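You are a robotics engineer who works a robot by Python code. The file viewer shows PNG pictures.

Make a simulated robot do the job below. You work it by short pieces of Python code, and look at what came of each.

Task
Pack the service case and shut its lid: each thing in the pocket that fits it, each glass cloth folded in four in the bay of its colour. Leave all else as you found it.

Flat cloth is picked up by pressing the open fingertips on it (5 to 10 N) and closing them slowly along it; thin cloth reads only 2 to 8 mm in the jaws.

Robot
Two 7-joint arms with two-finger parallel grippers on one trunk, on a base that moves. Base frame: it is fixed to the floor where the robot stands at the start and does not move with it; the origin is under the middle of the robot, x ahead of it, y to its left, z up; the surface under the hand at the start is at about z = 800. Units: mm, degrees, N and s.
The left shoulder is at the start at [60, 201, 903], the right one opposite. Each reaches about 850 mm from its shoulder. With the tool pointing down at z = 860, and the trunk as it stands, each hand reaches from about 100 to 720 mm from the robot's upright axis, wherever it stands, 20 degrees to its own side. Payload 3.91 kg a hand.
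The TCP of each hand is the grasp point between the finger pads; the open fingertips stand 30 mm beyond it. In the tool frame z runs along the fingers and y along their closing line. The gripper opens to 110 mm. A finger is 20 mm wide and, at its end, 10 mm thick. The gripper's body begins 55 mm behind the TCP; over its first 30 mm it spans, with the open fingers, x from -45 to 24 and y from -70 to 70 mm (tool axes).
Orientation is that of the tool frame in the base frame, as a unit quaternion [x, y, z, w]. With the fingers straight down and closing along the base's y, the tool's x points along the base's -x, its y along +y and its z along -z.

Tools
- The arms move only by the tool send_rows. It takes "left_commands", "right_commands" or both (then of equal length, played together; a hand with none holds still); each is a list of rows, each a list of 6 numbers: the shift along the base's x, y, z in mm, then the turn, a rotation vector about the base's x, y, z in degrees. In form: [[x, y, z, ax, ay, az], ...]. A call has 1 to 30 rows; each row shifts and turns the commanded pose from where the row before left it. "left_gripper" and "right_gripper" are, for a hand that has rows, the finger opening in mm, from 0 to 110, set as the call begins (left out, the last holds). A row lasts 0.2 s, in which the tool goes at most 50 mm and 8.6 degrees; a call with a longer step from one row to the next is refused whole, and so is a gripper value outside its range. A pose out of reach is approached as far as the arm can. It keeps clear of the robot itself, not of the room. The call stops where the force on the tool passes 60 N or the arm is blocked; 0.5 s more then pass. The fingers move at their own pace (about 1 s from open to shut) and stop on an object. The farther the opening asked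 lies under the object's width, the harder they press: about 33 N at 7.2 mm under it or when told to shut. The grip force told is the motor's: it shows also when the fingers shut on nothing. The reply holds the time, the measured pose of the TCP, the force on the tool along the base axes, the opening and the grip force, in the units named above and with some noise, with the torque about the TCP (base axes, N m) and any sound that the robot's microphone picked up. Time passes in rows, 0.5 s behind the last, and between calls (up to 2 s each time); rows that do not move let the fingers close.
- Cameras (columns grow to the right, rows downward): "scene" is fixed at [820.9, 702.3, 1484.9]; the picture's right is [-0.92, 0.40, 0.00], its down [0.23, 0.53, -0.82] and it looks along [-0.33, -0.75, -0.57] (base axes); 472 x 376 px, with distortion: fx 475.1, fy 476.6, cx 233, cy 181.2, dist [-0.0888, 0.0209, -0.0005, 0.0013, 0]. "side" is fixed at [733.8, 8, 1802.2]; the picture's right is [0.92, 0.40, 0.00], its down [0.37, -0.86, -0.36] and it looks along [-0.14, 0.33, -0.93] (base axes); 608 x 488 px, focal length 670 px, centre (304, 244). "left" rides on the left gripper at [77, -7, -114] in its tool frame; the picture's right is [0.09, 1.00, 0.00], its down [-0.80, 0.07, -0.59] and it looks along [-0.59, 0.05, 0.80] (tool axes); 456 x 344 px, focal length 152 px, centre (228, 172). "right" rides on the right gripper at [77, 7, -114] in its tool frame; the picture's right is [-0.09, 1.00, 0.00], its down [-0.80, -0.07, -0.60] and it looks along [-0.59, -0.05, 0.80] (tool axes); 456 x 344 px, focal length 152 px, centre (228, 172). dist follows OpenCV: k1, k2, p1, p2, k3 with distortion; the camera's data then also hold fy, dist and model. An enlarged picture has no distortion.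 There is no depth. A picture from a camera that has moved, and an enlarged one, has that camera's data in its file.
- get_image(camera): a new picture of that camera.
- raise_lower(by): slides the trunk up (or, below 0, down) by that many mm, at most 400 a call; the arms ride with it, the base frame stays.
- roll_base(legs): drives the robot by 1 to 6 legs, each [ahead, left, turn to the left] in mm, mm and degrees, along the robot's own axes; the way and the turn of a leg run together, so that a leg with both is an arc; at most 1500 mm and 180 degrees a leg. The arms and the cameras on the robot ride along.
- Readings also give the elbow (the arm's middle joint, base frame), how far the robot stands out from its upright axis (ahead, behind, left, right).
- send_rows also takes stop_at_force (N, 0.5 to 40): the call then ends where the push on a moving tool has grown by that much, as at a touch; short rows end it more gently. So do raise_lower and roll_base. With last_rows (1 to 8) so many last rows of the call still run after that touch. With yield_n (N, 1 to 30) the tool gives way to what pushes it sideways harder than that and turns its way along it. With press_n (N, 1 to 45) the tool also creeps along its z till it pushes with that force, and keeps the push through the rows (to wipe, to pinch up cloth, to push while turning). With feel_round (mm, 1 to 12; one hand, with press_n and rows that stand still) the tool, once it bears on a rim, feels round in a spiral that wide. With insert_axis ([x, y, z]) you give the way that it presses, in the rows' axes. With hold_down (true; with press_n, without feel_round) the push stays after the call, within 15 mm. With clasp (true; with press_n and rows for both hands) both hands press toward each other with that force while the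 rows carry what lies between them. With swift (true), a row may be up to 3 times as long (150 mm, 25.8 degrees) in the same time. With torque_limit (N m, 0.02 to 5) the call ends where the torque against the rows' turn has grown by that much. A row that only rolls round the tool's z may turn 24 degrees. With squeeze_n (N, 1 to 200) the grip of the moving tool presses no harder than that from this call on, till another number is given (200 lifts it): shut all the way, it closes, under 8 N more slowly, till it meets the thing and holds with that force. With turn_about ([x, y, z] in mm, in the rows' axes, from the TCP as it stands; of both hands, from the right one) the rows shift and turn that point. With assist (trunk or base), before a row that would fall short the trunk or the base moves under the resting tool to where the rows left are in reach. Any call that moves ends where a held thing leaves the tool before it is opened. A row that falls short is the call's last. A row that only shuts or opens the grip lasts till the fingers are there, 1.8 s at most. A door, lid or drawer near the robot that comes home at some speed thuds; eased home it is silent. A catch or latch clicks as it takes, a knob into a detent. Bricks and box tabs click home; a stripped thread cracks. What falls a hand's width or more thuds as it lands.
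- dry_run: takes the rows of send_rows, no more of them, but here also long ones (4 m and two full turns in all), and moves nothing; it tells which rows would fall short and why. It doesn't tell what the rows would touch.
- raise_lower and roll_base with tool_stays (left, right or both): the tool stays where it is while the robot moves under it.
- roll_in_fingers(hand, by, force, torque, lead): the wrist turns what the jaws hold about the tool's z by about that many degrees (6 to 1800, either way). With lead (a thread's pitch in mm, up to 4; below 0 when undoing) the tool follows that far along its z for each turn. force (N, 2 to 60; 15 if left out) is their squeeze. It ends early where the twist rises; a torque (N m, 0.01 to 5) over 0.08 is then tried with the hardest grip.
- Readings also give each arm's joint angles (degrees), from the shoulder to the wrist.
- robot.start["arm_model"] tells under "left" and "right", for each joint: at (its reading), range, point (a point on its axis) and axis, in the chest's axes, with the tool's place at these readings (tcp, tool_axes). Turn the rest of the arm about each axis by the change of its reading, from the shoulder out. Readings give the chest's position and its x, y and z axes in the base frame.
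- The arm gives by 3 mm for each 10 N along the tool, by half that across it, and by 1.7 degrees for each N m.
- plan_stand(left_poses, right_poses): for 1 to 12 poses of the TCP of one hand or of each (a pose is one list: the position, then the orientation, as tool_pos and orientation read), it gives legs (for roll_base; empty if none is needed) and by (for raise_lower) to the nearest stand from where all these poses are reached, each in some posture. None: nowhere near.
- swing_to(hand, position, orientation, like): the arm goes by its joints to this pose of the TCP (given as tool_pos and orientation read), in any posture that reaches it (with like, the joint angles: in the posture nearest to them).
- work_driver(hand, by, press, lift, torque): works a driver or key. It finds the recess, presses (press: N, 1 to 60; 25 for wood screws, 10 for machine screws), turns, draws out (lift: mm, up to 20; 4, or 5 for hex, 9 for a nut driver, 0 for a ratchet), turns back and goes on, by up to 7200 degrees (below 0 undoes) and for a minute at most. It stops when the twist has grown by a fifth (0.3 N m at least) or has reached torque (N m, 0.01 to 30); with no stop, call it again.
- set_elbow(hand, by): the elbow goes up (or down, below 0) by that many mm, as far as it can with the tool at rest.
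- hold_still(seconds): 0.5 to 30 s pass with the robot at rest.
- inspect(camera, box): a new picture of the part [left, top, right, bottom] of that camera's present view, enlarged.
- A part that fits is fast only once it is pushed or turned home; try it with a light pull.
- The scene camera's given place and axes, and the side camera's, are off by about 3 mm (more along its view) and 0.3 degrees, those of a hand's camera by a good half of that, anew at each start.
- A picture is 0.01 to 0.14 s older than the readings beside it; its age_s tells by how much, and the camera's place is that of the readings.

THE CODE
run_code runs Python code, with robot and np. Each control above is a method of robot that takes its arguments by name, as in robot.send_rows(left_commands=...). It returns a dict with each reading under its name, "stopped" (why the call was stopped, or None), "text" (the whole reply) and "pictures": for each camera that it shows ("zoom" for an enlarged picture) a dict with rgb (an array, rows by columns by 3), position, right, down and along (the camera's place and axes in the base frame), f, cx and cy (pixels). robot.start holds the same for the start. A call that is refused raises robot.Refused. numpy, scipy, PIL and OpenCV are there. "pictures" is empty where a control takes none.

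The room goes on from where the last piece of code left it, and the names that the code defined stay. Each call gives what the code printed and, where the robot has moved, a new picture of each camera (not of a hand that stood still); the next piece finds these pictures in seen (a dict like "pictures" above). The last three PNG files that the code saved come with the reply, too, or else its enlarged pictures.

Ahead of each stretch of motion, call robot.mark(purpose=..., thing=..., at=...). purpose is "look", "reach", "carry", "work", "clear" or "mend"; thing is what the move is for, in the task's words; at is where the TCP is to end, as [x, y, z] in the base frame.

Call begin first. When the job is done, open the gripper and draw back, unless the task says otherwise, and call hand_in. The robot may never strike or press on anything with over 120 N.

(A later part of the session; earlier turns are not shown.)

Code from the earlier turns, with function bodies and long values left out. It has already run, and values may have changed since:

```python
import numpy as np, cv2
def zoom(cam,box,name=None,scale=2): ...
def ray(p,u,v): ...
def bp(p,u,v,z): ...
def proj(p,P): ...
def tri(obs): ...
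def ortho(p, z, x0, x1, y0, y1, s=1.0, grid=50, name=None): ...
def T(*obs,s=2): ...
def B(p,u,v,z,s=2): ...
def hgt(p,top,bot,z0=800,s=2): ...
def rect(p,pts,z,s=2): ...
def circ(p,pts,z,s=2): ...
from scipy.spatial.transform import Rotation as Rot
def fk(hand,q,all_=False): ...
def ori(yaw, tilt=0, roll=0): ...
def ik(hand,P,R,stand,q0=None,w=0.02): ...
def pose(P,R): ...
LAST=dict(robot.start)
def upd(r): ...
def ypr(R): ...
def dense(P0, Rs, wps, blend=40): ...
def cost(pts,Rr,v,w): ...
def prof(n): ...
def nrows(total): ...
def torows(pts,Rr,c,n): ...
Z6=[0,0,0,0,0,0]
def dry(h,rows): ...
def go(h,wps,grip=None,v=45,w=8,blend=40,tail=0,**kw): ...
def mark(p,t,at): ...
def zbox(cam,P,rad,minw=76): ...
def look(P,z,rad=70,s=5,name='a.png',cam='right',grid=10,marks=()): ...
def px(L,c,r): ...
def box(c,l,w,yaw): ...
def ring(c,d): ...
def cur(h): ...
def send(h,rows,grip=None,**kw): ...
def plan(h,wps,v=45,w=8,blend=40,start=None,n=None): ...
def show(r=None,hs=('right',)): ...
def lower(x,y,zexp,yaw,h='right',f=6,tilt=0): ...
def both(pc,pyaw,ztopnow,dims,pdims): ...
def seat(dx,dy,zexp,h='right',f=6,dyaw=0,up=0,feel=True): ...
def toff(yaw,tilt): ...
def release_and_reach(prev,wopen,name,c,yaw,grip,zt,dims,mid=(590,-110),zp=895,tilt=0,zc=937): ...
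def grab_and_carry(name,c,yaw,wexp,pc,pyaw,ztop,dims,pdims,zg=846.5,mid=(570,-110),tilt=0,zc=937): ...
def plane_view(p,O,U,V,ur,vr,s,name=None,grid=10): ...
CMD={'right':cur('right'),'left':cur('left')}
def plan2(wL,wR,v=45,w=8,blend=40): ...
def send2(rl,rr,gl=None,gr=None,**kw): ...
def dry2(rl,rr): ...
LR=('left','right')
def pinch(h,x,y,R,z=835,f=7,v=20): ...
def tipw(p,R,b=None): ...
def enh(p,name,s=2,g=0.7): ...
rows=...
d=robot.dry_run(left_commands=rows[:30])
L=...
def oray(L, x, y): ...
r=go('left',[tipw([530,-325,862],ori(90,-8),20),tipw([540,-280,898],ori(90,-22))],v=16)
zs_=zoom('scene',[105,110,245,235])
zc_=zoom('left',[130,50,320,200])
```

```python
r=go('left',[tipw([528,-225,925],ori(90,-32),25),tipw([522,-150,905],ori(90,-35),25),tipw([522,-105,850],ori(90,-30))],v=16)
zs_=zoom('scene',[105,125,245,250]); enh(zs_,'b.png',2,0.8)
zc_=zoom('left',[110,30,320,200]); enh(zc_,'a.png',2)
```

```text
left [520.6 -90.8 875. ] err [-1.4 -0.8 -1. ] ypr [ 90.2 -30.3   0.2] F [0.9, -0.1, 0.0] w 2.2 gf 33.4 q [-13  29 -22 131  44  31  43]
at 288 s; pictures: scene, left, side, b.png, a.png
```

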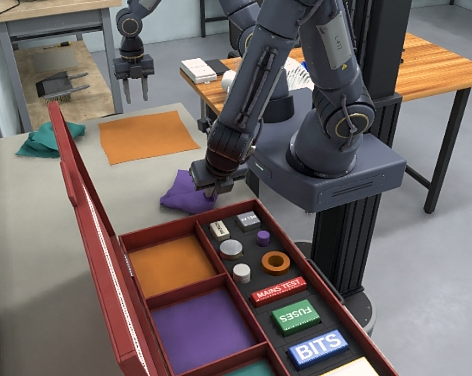

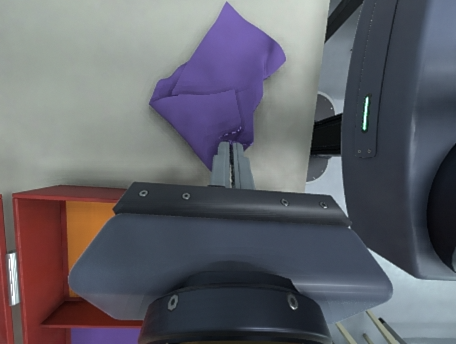

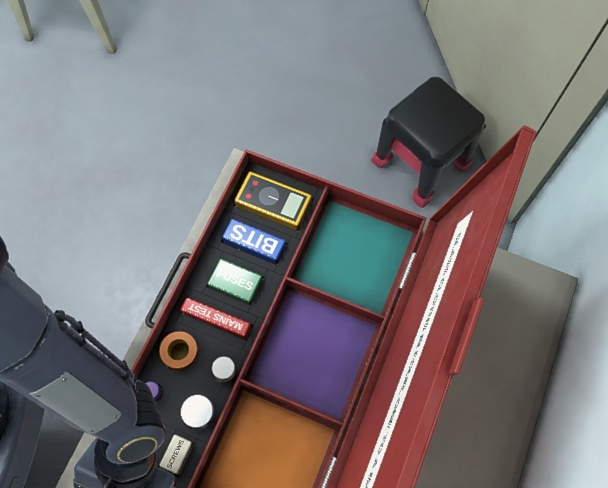

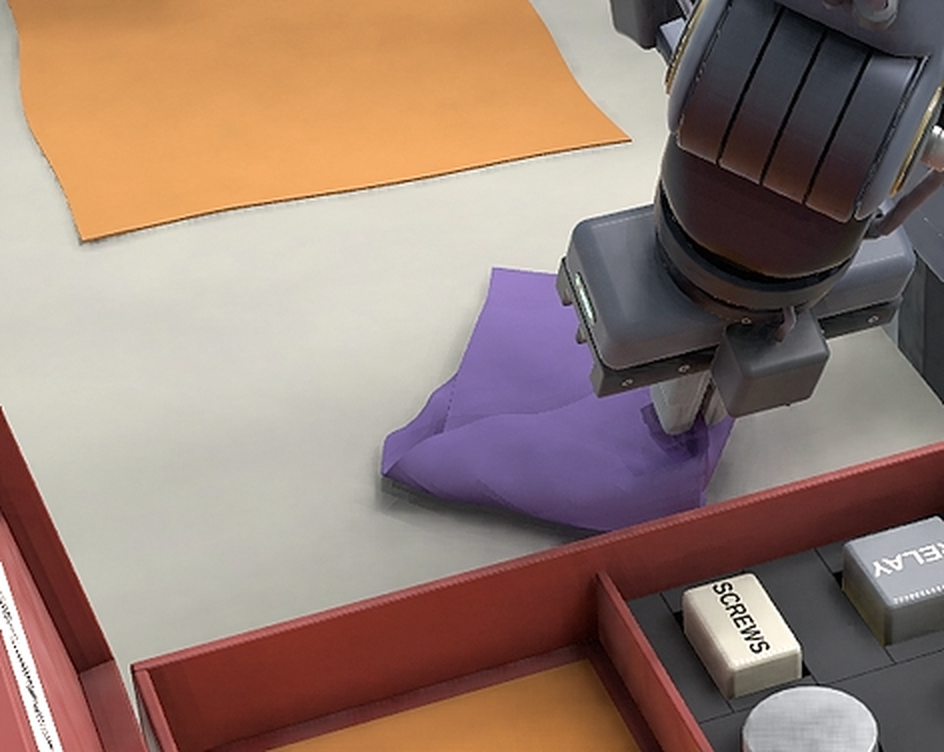

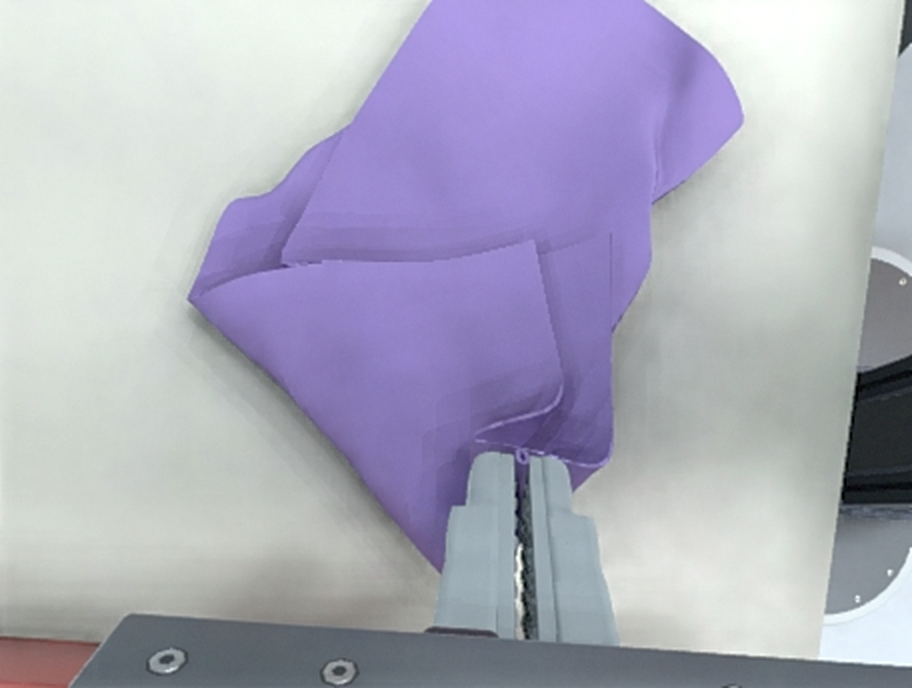

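```python
mark('mend','purple glass cloth',[600,-270,1130])
rows=plan('left',[([560,-160,990],ori(60,-5),50),([600,-270,1130],ori(-90))],v=25,w=8)
print(len(rows)); d=robot.dry_run(left_commands=rows[:30]); print(d['text'][:300])
if 'every row' in d['text']:
    r=send('left',rows); show(r,('left',))
    zs_=zoom('scene',[70,60,250,220]); enh(zs_,'b.png',2,0.8)
    zc_=zoom('left',[130,40,330,200]); enh(zc_,'a.png',2)
```

```text
27
every row is in reach
left [ 600.8 -272.9 1129. ] err [ 0.8 -2.9 -1. ] ypr [-90.   -0.3  -0. ] F [-0.4, 0.0, 0.0] w 2.3 gf 32.9 q [-45  34  -1  76 -14  85 -43]
at 295 s; pictures: scene, left, side, b.png, a.png
```

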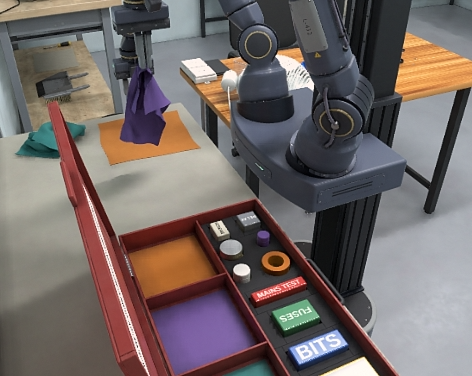

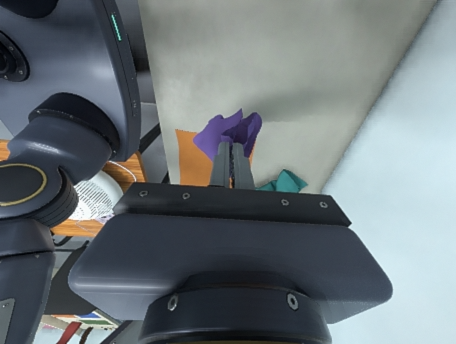

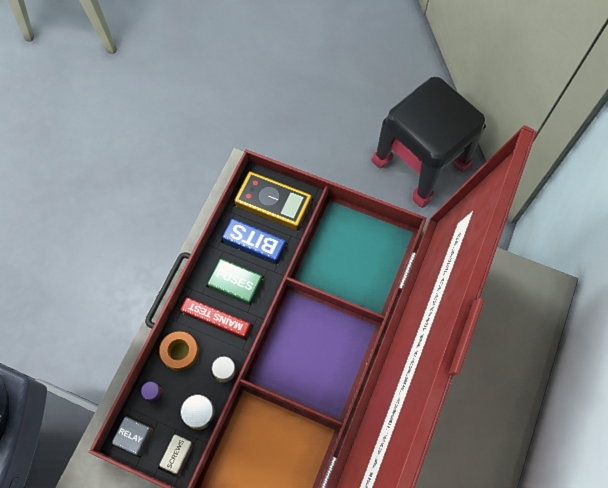

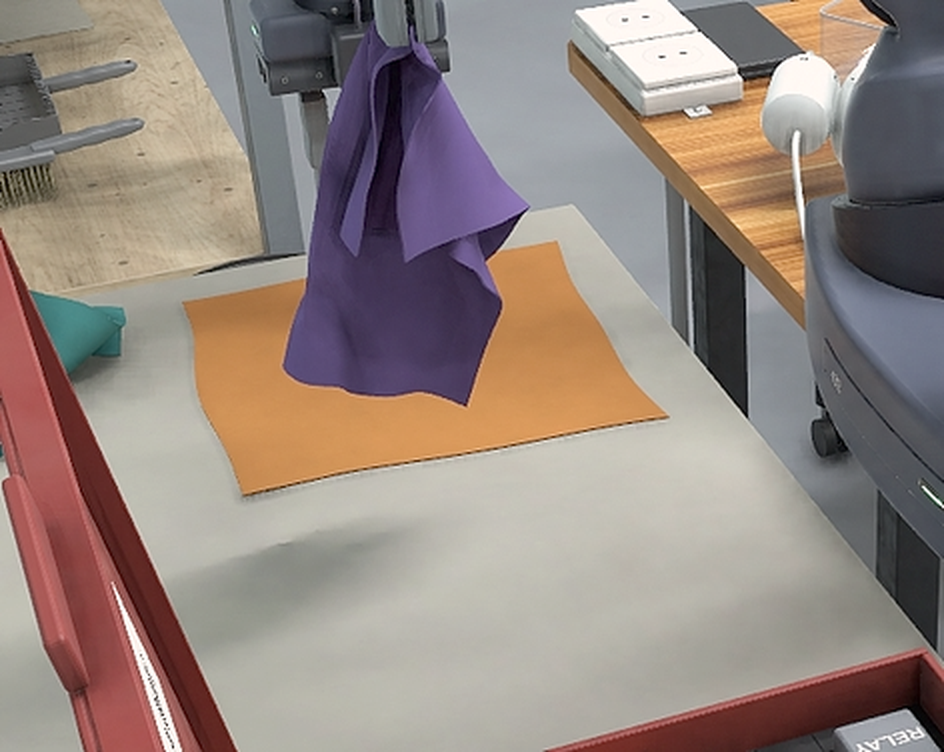

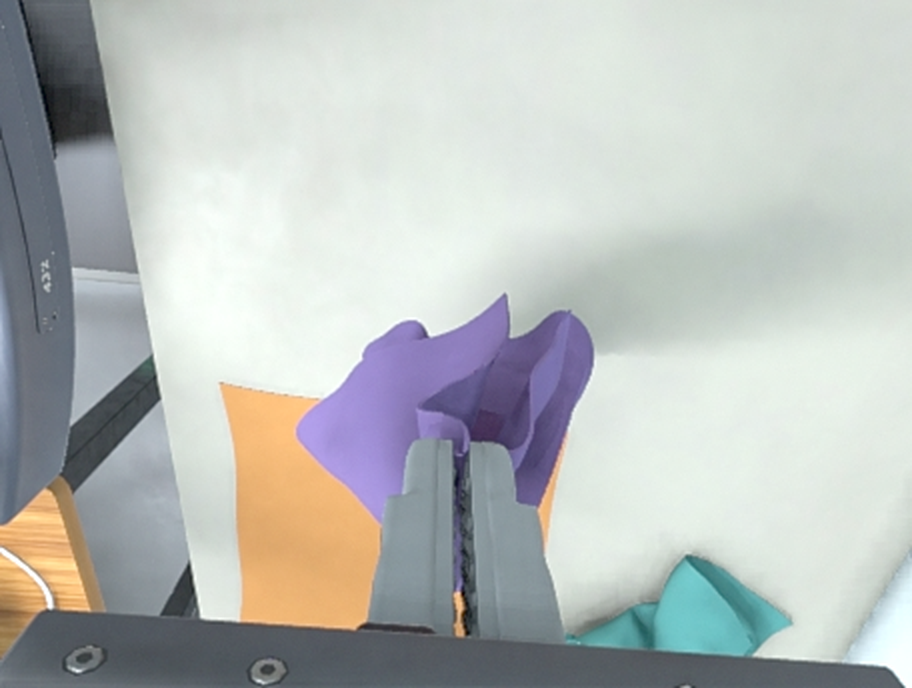

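```python
mark('mend','purple glass cloth',[600,-112,905])
Rm=ori(-90)
rows=plan('left',[tipw([600,-345,1085],Rm,25),tipw([600,-300,1040],Rm,20),tipw([600,-112,875],Rm)],v=18)
print(len(rows)); d=robot.dry_run(left_commands=rows[:30]); print(d['text'][:300])
if 'every row' in d['text']:
    r=send('left',rows); show(r,('left',))
    zs_=zoom('scene',[90,120,240,240]); enh(zs_,'b.png',2,0.8)
    zc_=zoom('left',[130,60,330,200]); enh(zc_,'a.png',1)
```

```text
23
every row is in reach
left [ 599.5 -113.8  904.3] err [-0.5 -1.8 -0.7] ypr [-90.   -0.3  -0. ] F [-0.5, -0.3, -0.2] w 2.3 gf 33.5 q [-25  34  -9 113 -22  42 -56]
at 300 s; pictures: scene, left, side, b.png, a.png
```

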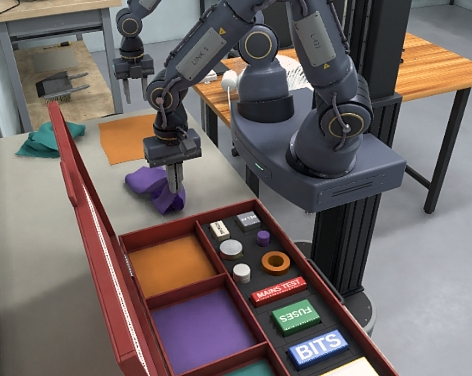

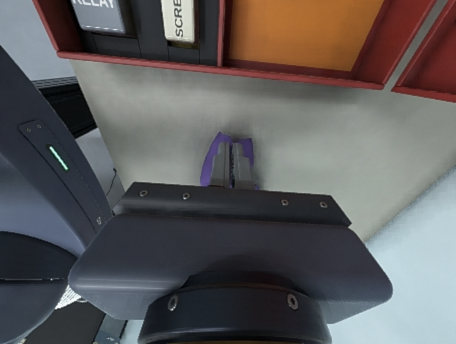

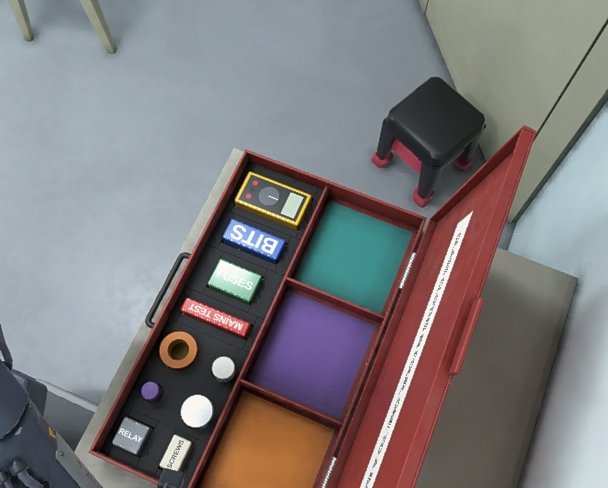

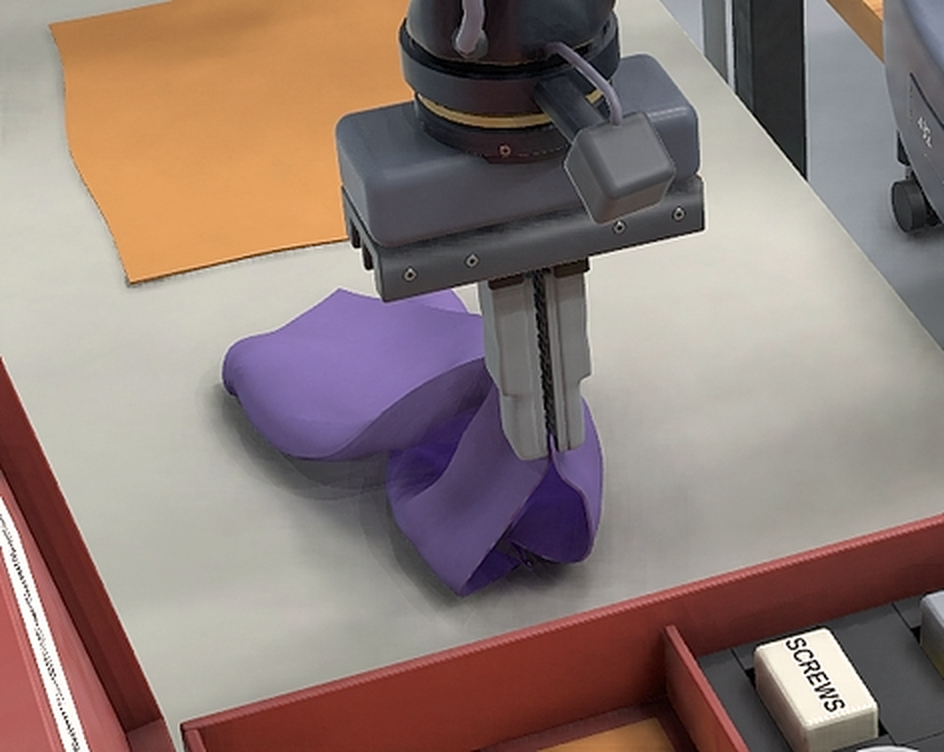

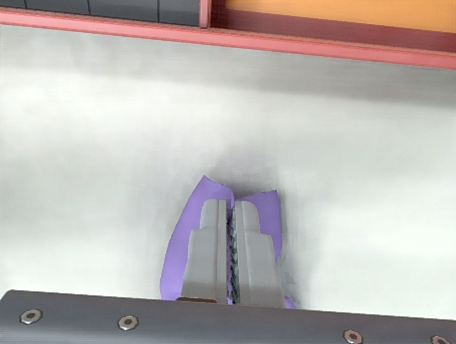

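```python
mark('mend','purple glass cloth',[615,-315,905])
rows=plan('right',[([615,-318,915],ori(90))],v=40)
d=robot.dry_run(right_commands=rows[:30]); print(d['text'][:300])
if 'every row' in d['text']:
    r=send('right',rows); show(r)
    zr_=zoom('right',[140,90,320,200]); enh(zr_,'a.png',2)
    zs_=zoom('scene',[110,140,200,215]); enh(zs_,'b.png',2,0.8)
```

```text
every row is in reach
right [ 614.5 -318.8  914.4] err [-0.5 -0.8 -0.7] ypr [89.8  0.3 -0.6] F [0.7, -0.2, 0.4] w 40.6 gf 0.0 q [-15  35   5 109 -31  47 -48]
at 303 s; pictures: scene, right, side, a.png, b.png
```

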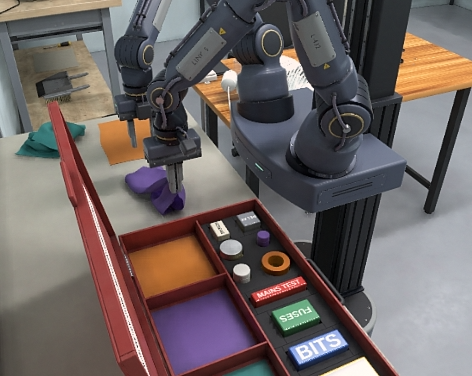

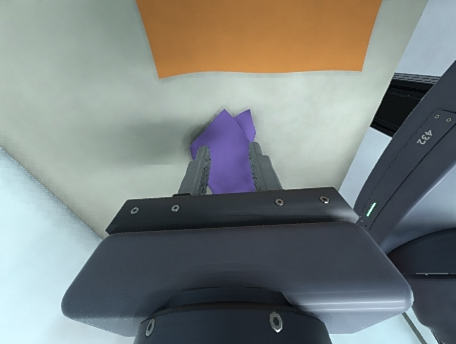

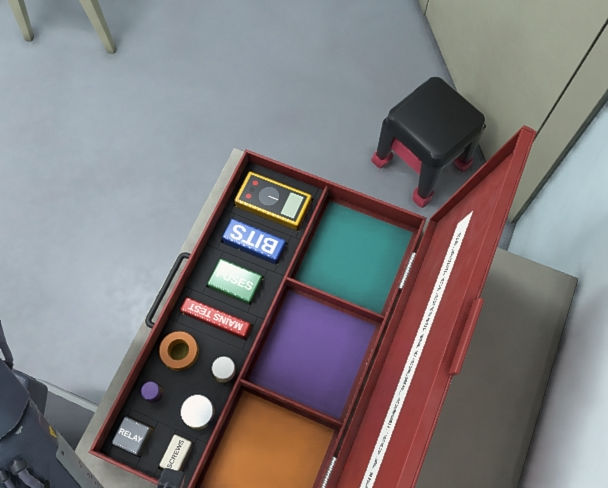

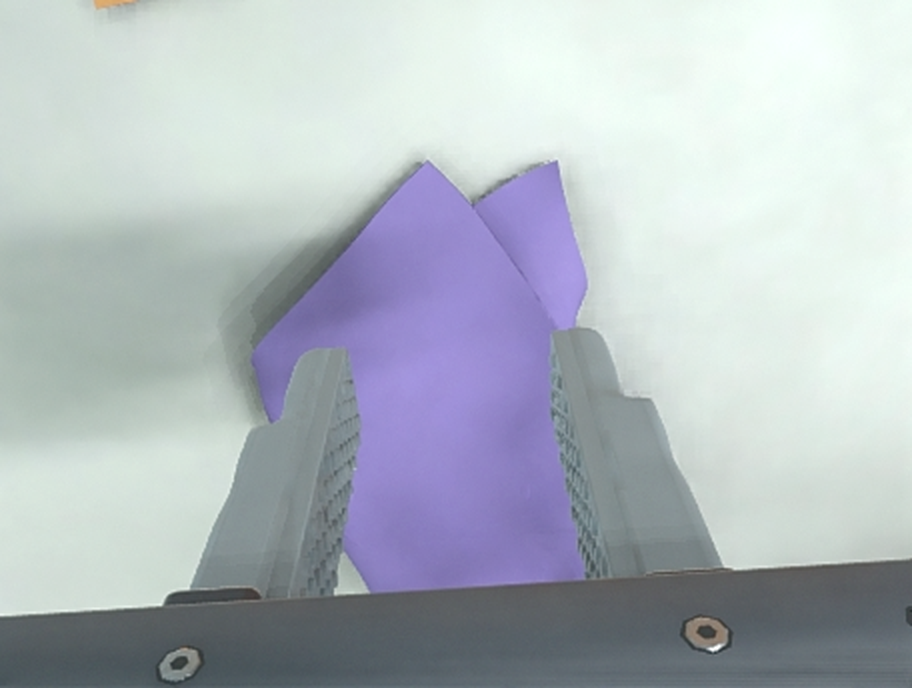

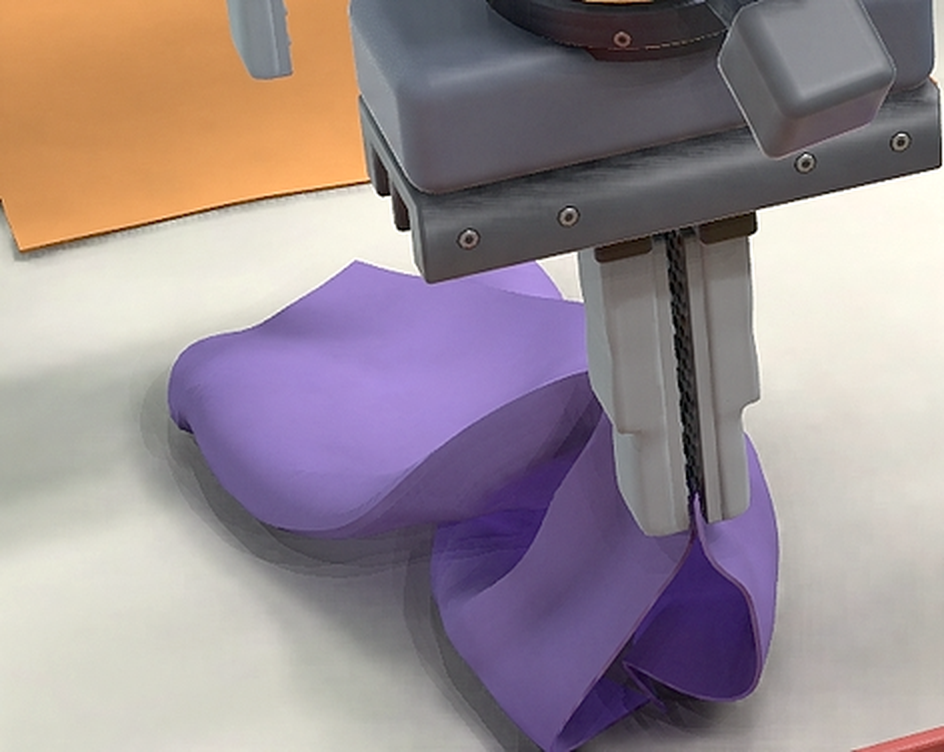

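```python
print('C1',T((zr_,428,160),(zs_,356,261)))
print('lobe',T((zr_,252,355),(zs_,172,390)))
print('C2',B(zr_,556,160,801))
im=ortho(zr_,806,560,690,-350,-230,6,10,'a.png')
```

```text
C1 (array([ 618.2, -341.6,  806. ]), [array([-0.1, -0. ]), array([0. , 0.1])])
lobe (array([ 677.8, -290.9,  813.9]), [array([0.5, 0. ]), array([-0.7,  0. ])])
C2 [ 582.6 -337.2  801. ]
at 303 s; pictures: a.png
```

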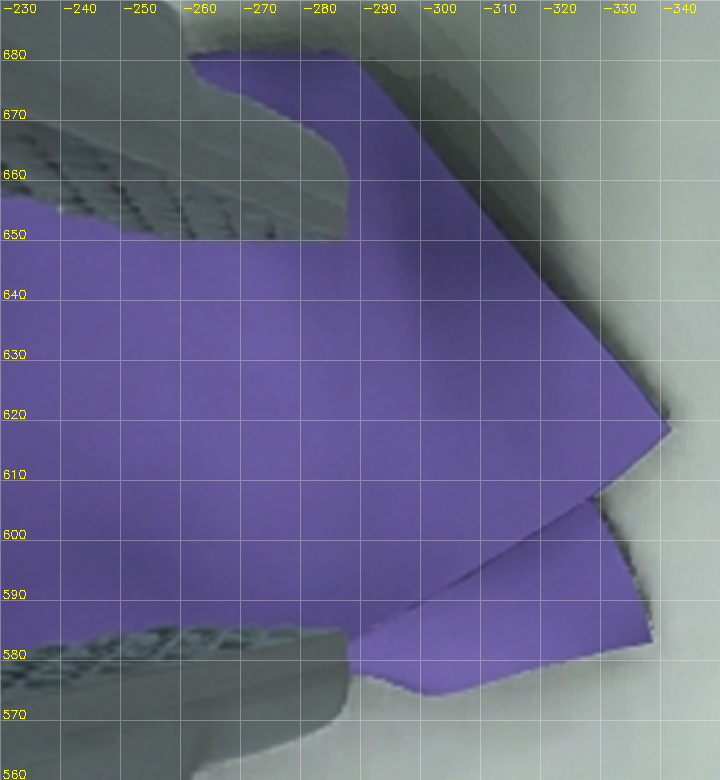

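```python
def pinch(h,x,y,R,w=None,z=835,f=6,v=20,stages=()):
    rows=plan(h,[([x,y,z+14],R,8),([x,y,z],R)],v=v); send(h,rows,w)
    r=send(h,[Z6]*3,press_n=f); show(r,(h,))
    for s_ in stages: r=send(h,[Z6]*3,s_,press_n=f)
    r=send(h,[Z6]*8,0,press_n=f,squeeze_n=200); show(r,(h,)); return r
mark('mend','purple glass cloth',[621,-320,832])
r=pinch('right',622,-319,ori(82),26)
zr_=zoom('right',[160,95,300,200]); enh(zr_,'a.png',2)
```

```text
right [ 621.9 -318.7  833.2] err [0. 0. 0.] ypr [82.   0.3 -0.6] F [-1.7, 0.1, 5.7] w 26.2 gf 0.6 q [-15  46  -1 109 -34  34 -38]
right [ 622.7 -318.2  832.1] err [0. 0. 0.] ypr [82.1  0.4 -0.6] F [-0.3, -0.7, 5.9] w 0.0 gf 22.2 q [-15  46  -1 109 -34  34 -38]
at 308 s; pictures: scene, right, side, a.png
```

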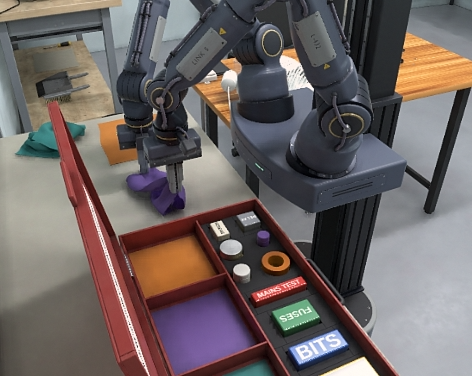

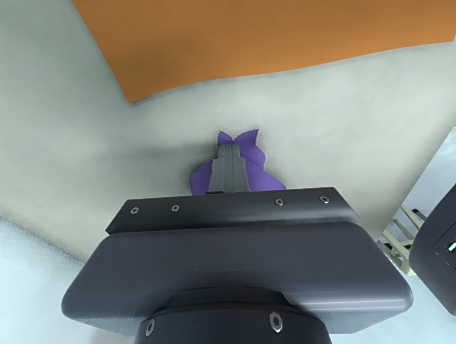

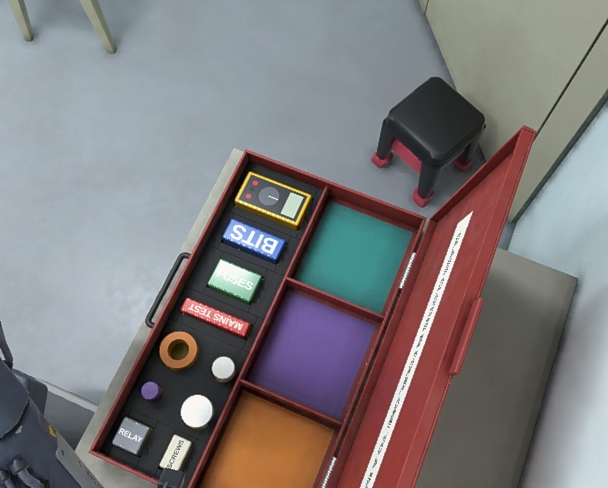

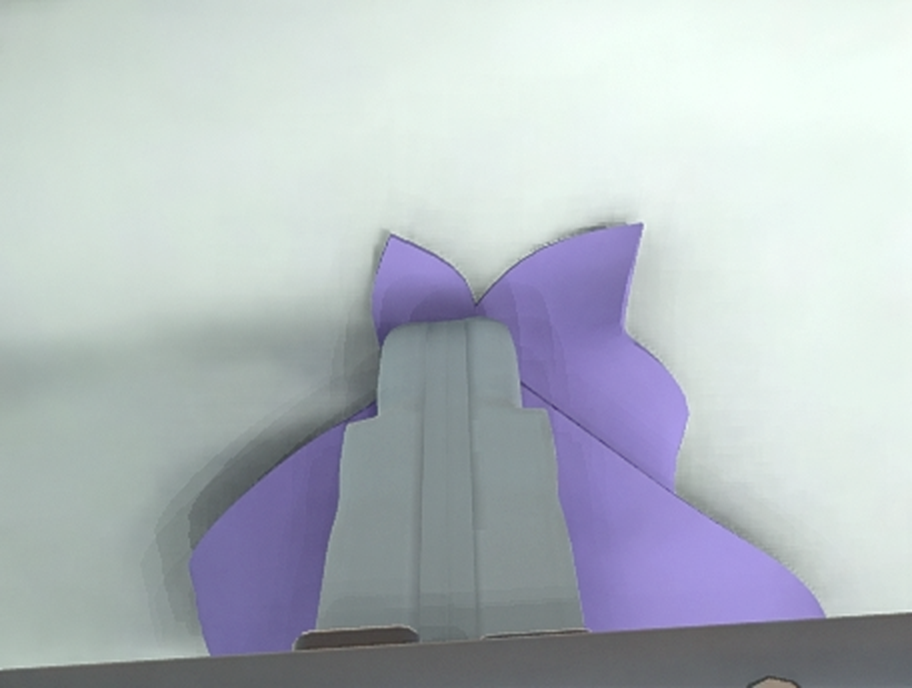

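```python
print(ypr(Rot.from_quat(LAST['right_orientation'])),LAST['right_moment'])
P,R=CMD['right']
send('right',[[0,0,6,0,0,0],[0,0,8,0,0,0]])
r=go('right',[([P[0]+10,P[1]+2,865],ori(82))],grip=30,v=12)
print(ypr(Rot.from_quat(LAST['right_orientation'])))
L=look([635,-305],804,rad=60,s=6,grid=10)
zs_=zoom('scene',[110,140,200,215]); enh(zs_,'b.png',2,0.8)
```

```text
[82.1  0.4 -0.8] [0.03, 0.02, -0.02]
right [ 634.  -317.1  863.9] err [ 1.3 -0.9 -1.1] ypr [82.  -0.2 -0.3] F [-0.3, 0.7, 0.1] w 29.9 gf 0.1 q [-15  43   1 106 -32  41 -40]
[82.1 -0.1 -0.3]
at 310 s; pictures: scene, right, side, a.png, b.png
```

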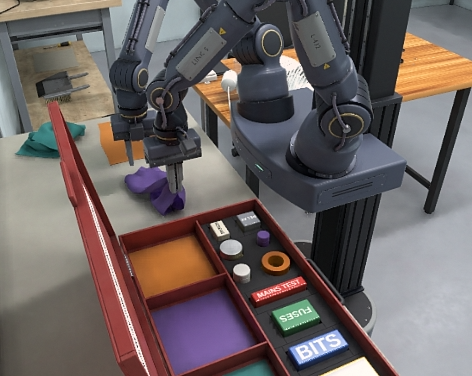

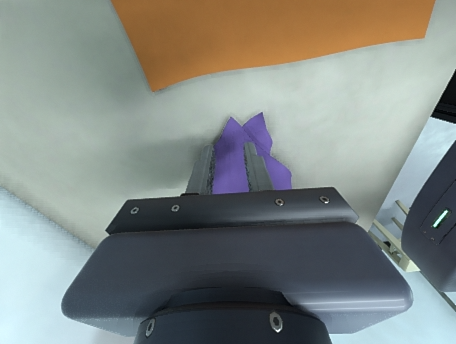

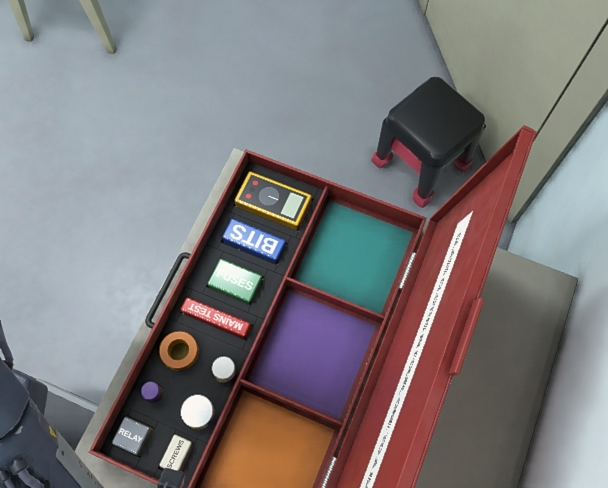

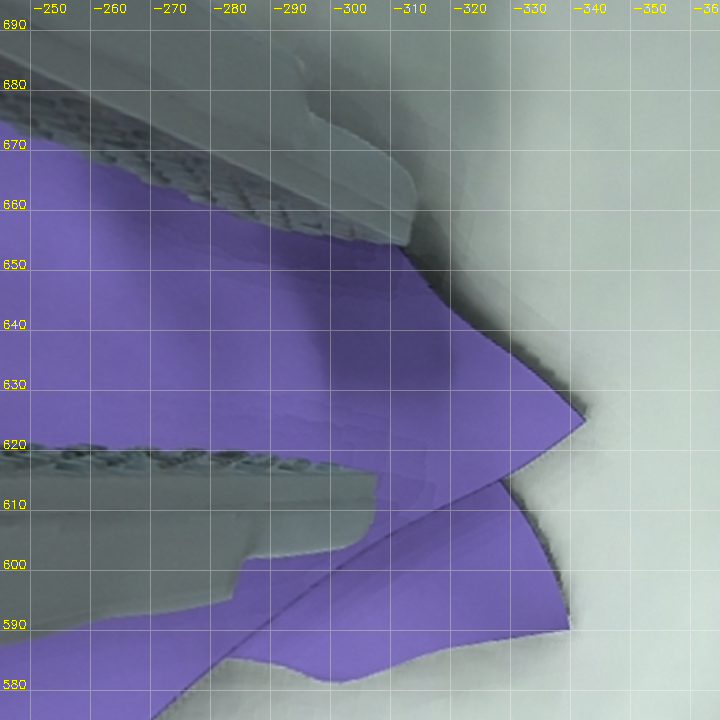

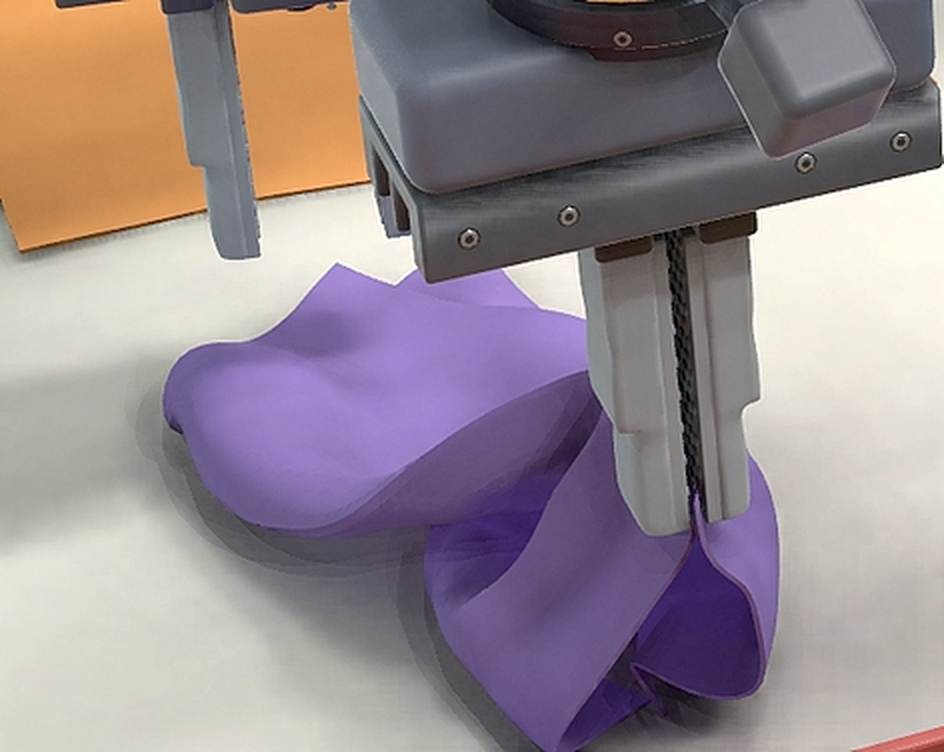

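```python
def cop(h,r=None):
    r=r or LAST; P,R=cur(h); F=np.array(r[h+'_force']); M=np.array(r[h+'_moment'])*1000
    Ft=R.inv().apply(F); Mt=R.inv().apply(M)
    # contact at (cx,cy,30): Mx=cy*Fz-30*Fy ; My=30*Fx-cx*Fz
    return round((Mt[0]+30*Ft[1])/Ft[2],1),round((30*Ft[0]-Mt[1])/Ft[2],1),round(-Ft[2],1)
def press(h,x,y,R,w=None,z=835,f=8,v=20):
    rows=plan(h,[([x,y,z+14],R,8),([x,y,z],R)],v=v); send(h,rows,w)
    r=send(h,[Z6]*4,press_n=f); show(r,(h,)); print('centre of pressure (tool y, x), N',cop(h)); return r
r=press('right',629.5,-307,ori(84,0,0.8))
zr_=zoom('right',[160,95,300,200]); enh(zr_,'a.png',1)
```

```text
right [ 628.9 -307.   833.4] err [0. 0. 0.] ypr [83.9 -0.2  0.7] F [-0.1, -0.2, 6.4] w 29.7 gf 0.1 q [-15  48   0 106 -33  37 -40]
centre of pressure (tool y, x), N (np.float64(-13.7), np.float64(-11.9), np.float64(6.4))
at 312 s; pictures: scene, right, side, a.png
```

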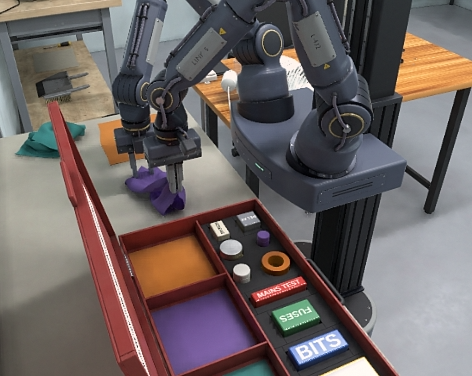

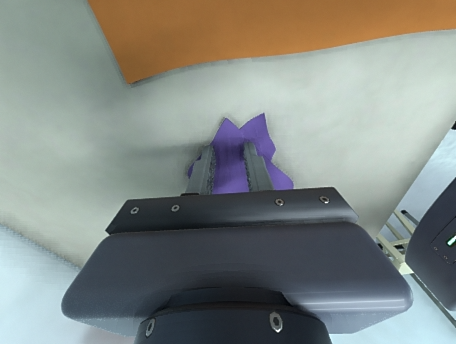

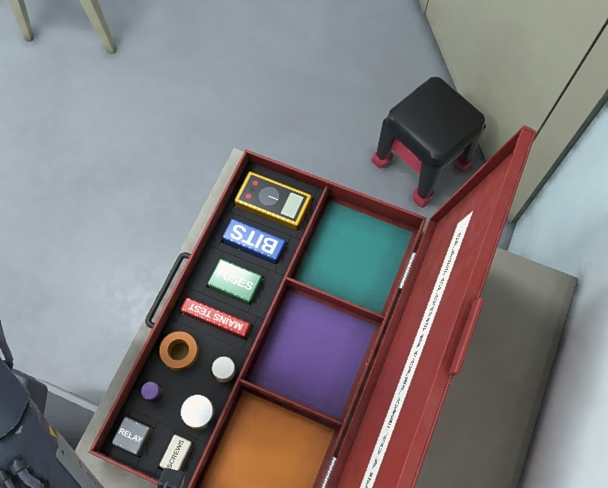

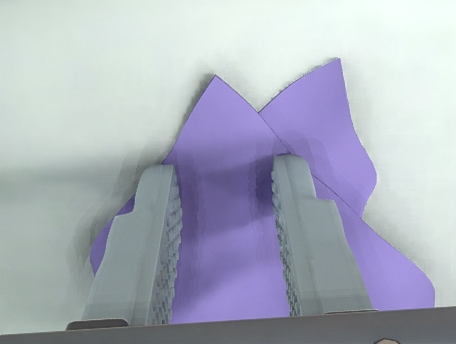

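```python
def rollrow(h,deg):  # positive: the finger on the tool's +y side goes up
    R=cur(h)[1]; ax=-R.apply([1,0,0])*deg; return [0,0,0,*[float(a) for a in ax]]
r=send('right',[rollrow('right',-0.6)]+[Z6]*4,press_n=9); show(r); print(cop('right'))
r=send('right',[Z6]*3,15,press_n=9); print(cop('right'),r['right_gripper_width'])
zr_=zoom('right',[160,95,300,200]); enh(zr_,'a.png',1)
r=send('right',[Z6]*7,0,press_n=8); show(r)
zr_=zoom('right',[160,95,300,200]); enh(zr_,'b.png',1)
```

```text
right [ 629.8 -307.7  833.8] err [0. 0. 0.] ypr [83.8 -0.1  0.2] F [-2.6, 0.4, 9.1] w 29.7 gf 0.0 q [-15  48   0 106 -34  37 -40]
(np.float64(-12.4), np.float64(-6.7), np.float64(9.1))
(np.float64(-0.1), np.float64(-2.2), np.float64(8.8)) 14.7
right [ 629.1 -308.   833.7] err [0. 0. 0.] ypr [83.9 -0.1  0. ] F [0.3, 0.7, 8.3] w 2.2 gf 33.1 q [-15  48   0 106 -34  37 -40]
at 319 s; pictures: scene, right, side, a.png, b.png
```

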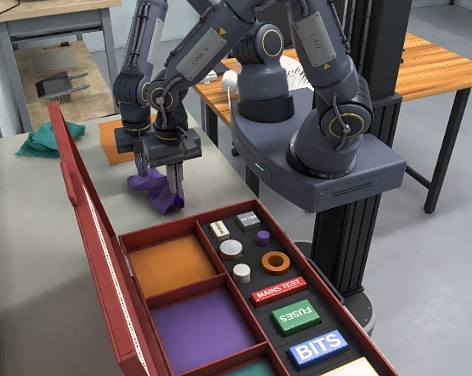

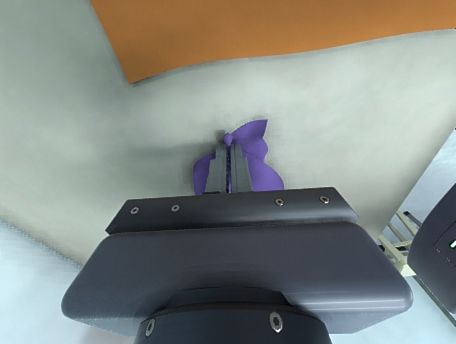

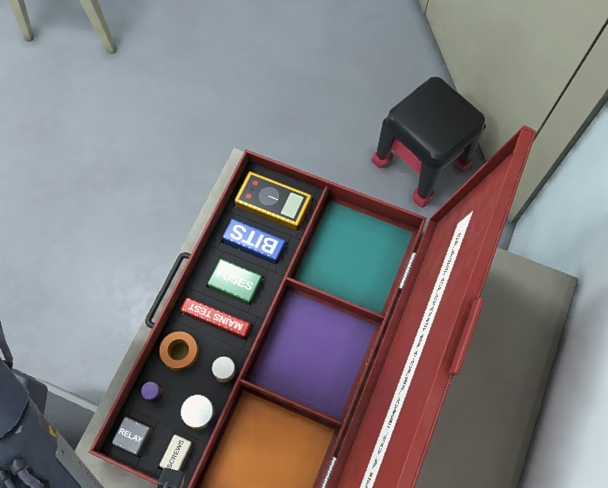

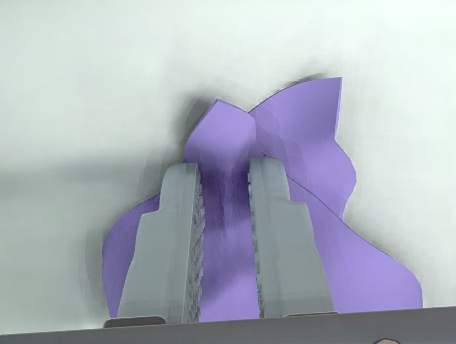

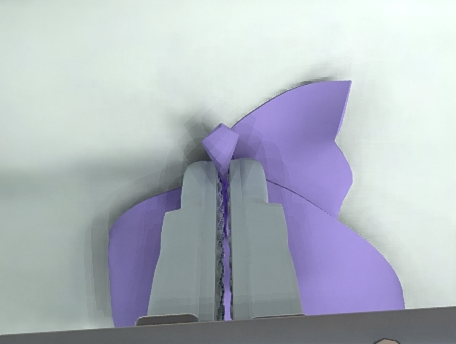

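```python
mark('mend','purple glass cloth',[765,-335,915])
r=send('left',[Z6],28)
rl,rr=plan2([([598,-112,945],ori(-80),20),([560,-150,960],ori(0))],[([650,-312,885],ori(84),30),([765,-335,915],ori(90))],v=20)
if dry2(rl,rr):
    r=send2(rl,rr); show(r,LR)
    zs_=zoom('scene',[70,120,220,240]); enh(zs_,'b.png',2,0.8)
    L=look([640,-240],804,rad=170,s=2.5,grid=20,cam='left')
```

```text
left [ 559.8 -151.5  959.9] err [-0.2 -1.5 -0.1] ypr [-0.1 -0.4 -0. ] F [0.3, -0.2, 0.2] w 28.7 gf 0.0 q [-50  29 -27 115  -7  48  30]
right [ 765.2 -334.8  910.3] err [ 0.2  0.2 -4.7] ypr [90.   0.   0.3] F [0.8, -0.6, -0.1] w 2.2 gf 33.3 q [ -8  52   7  74 -28  63 -63]
at 324 s; pictures: scene, right, left, side, b.png, a.png
```

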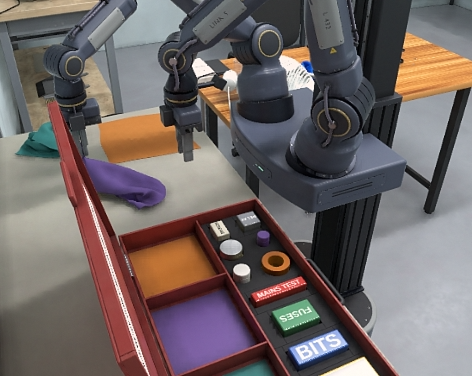

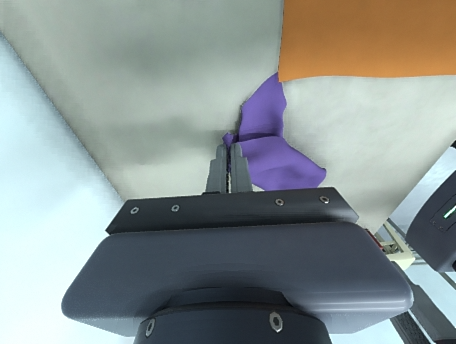

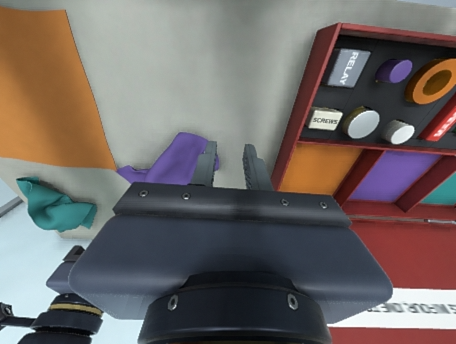

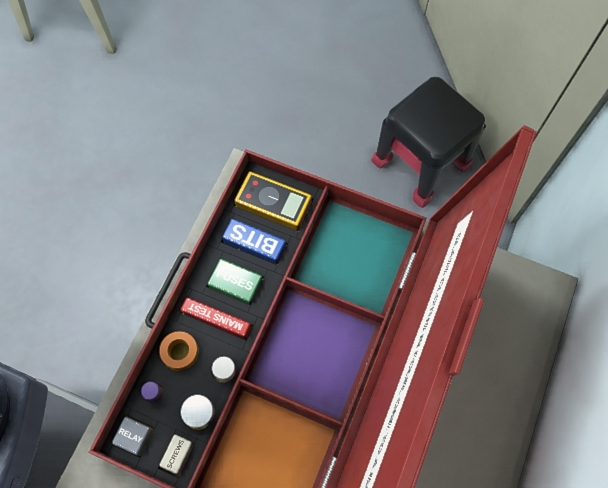

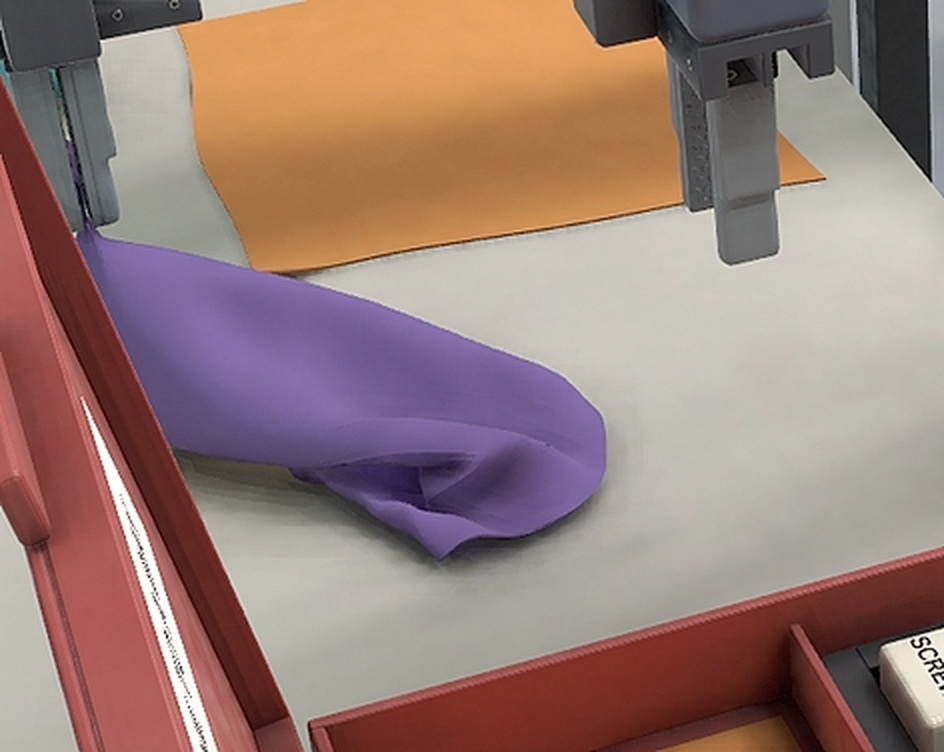

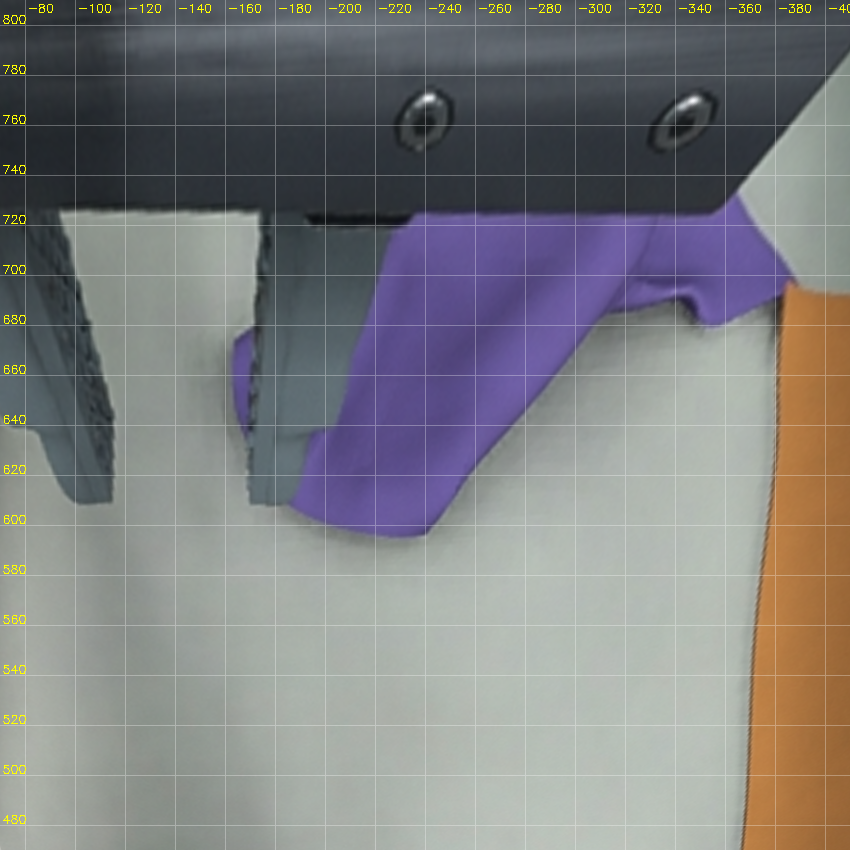

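```python
zr_=zoom('right',[190,60,350,200]); enh(zr_,'a.png',2)
zl_=zoom('left',[105,115,235,200]); enh(zl_,'b.png',2)
zs_=zoom('scene',[100,160,180,222]); enh(zs_,'c.png',2,0.7)
```

```text
at 324 s; pictures: a.png, b.png, c.png
```

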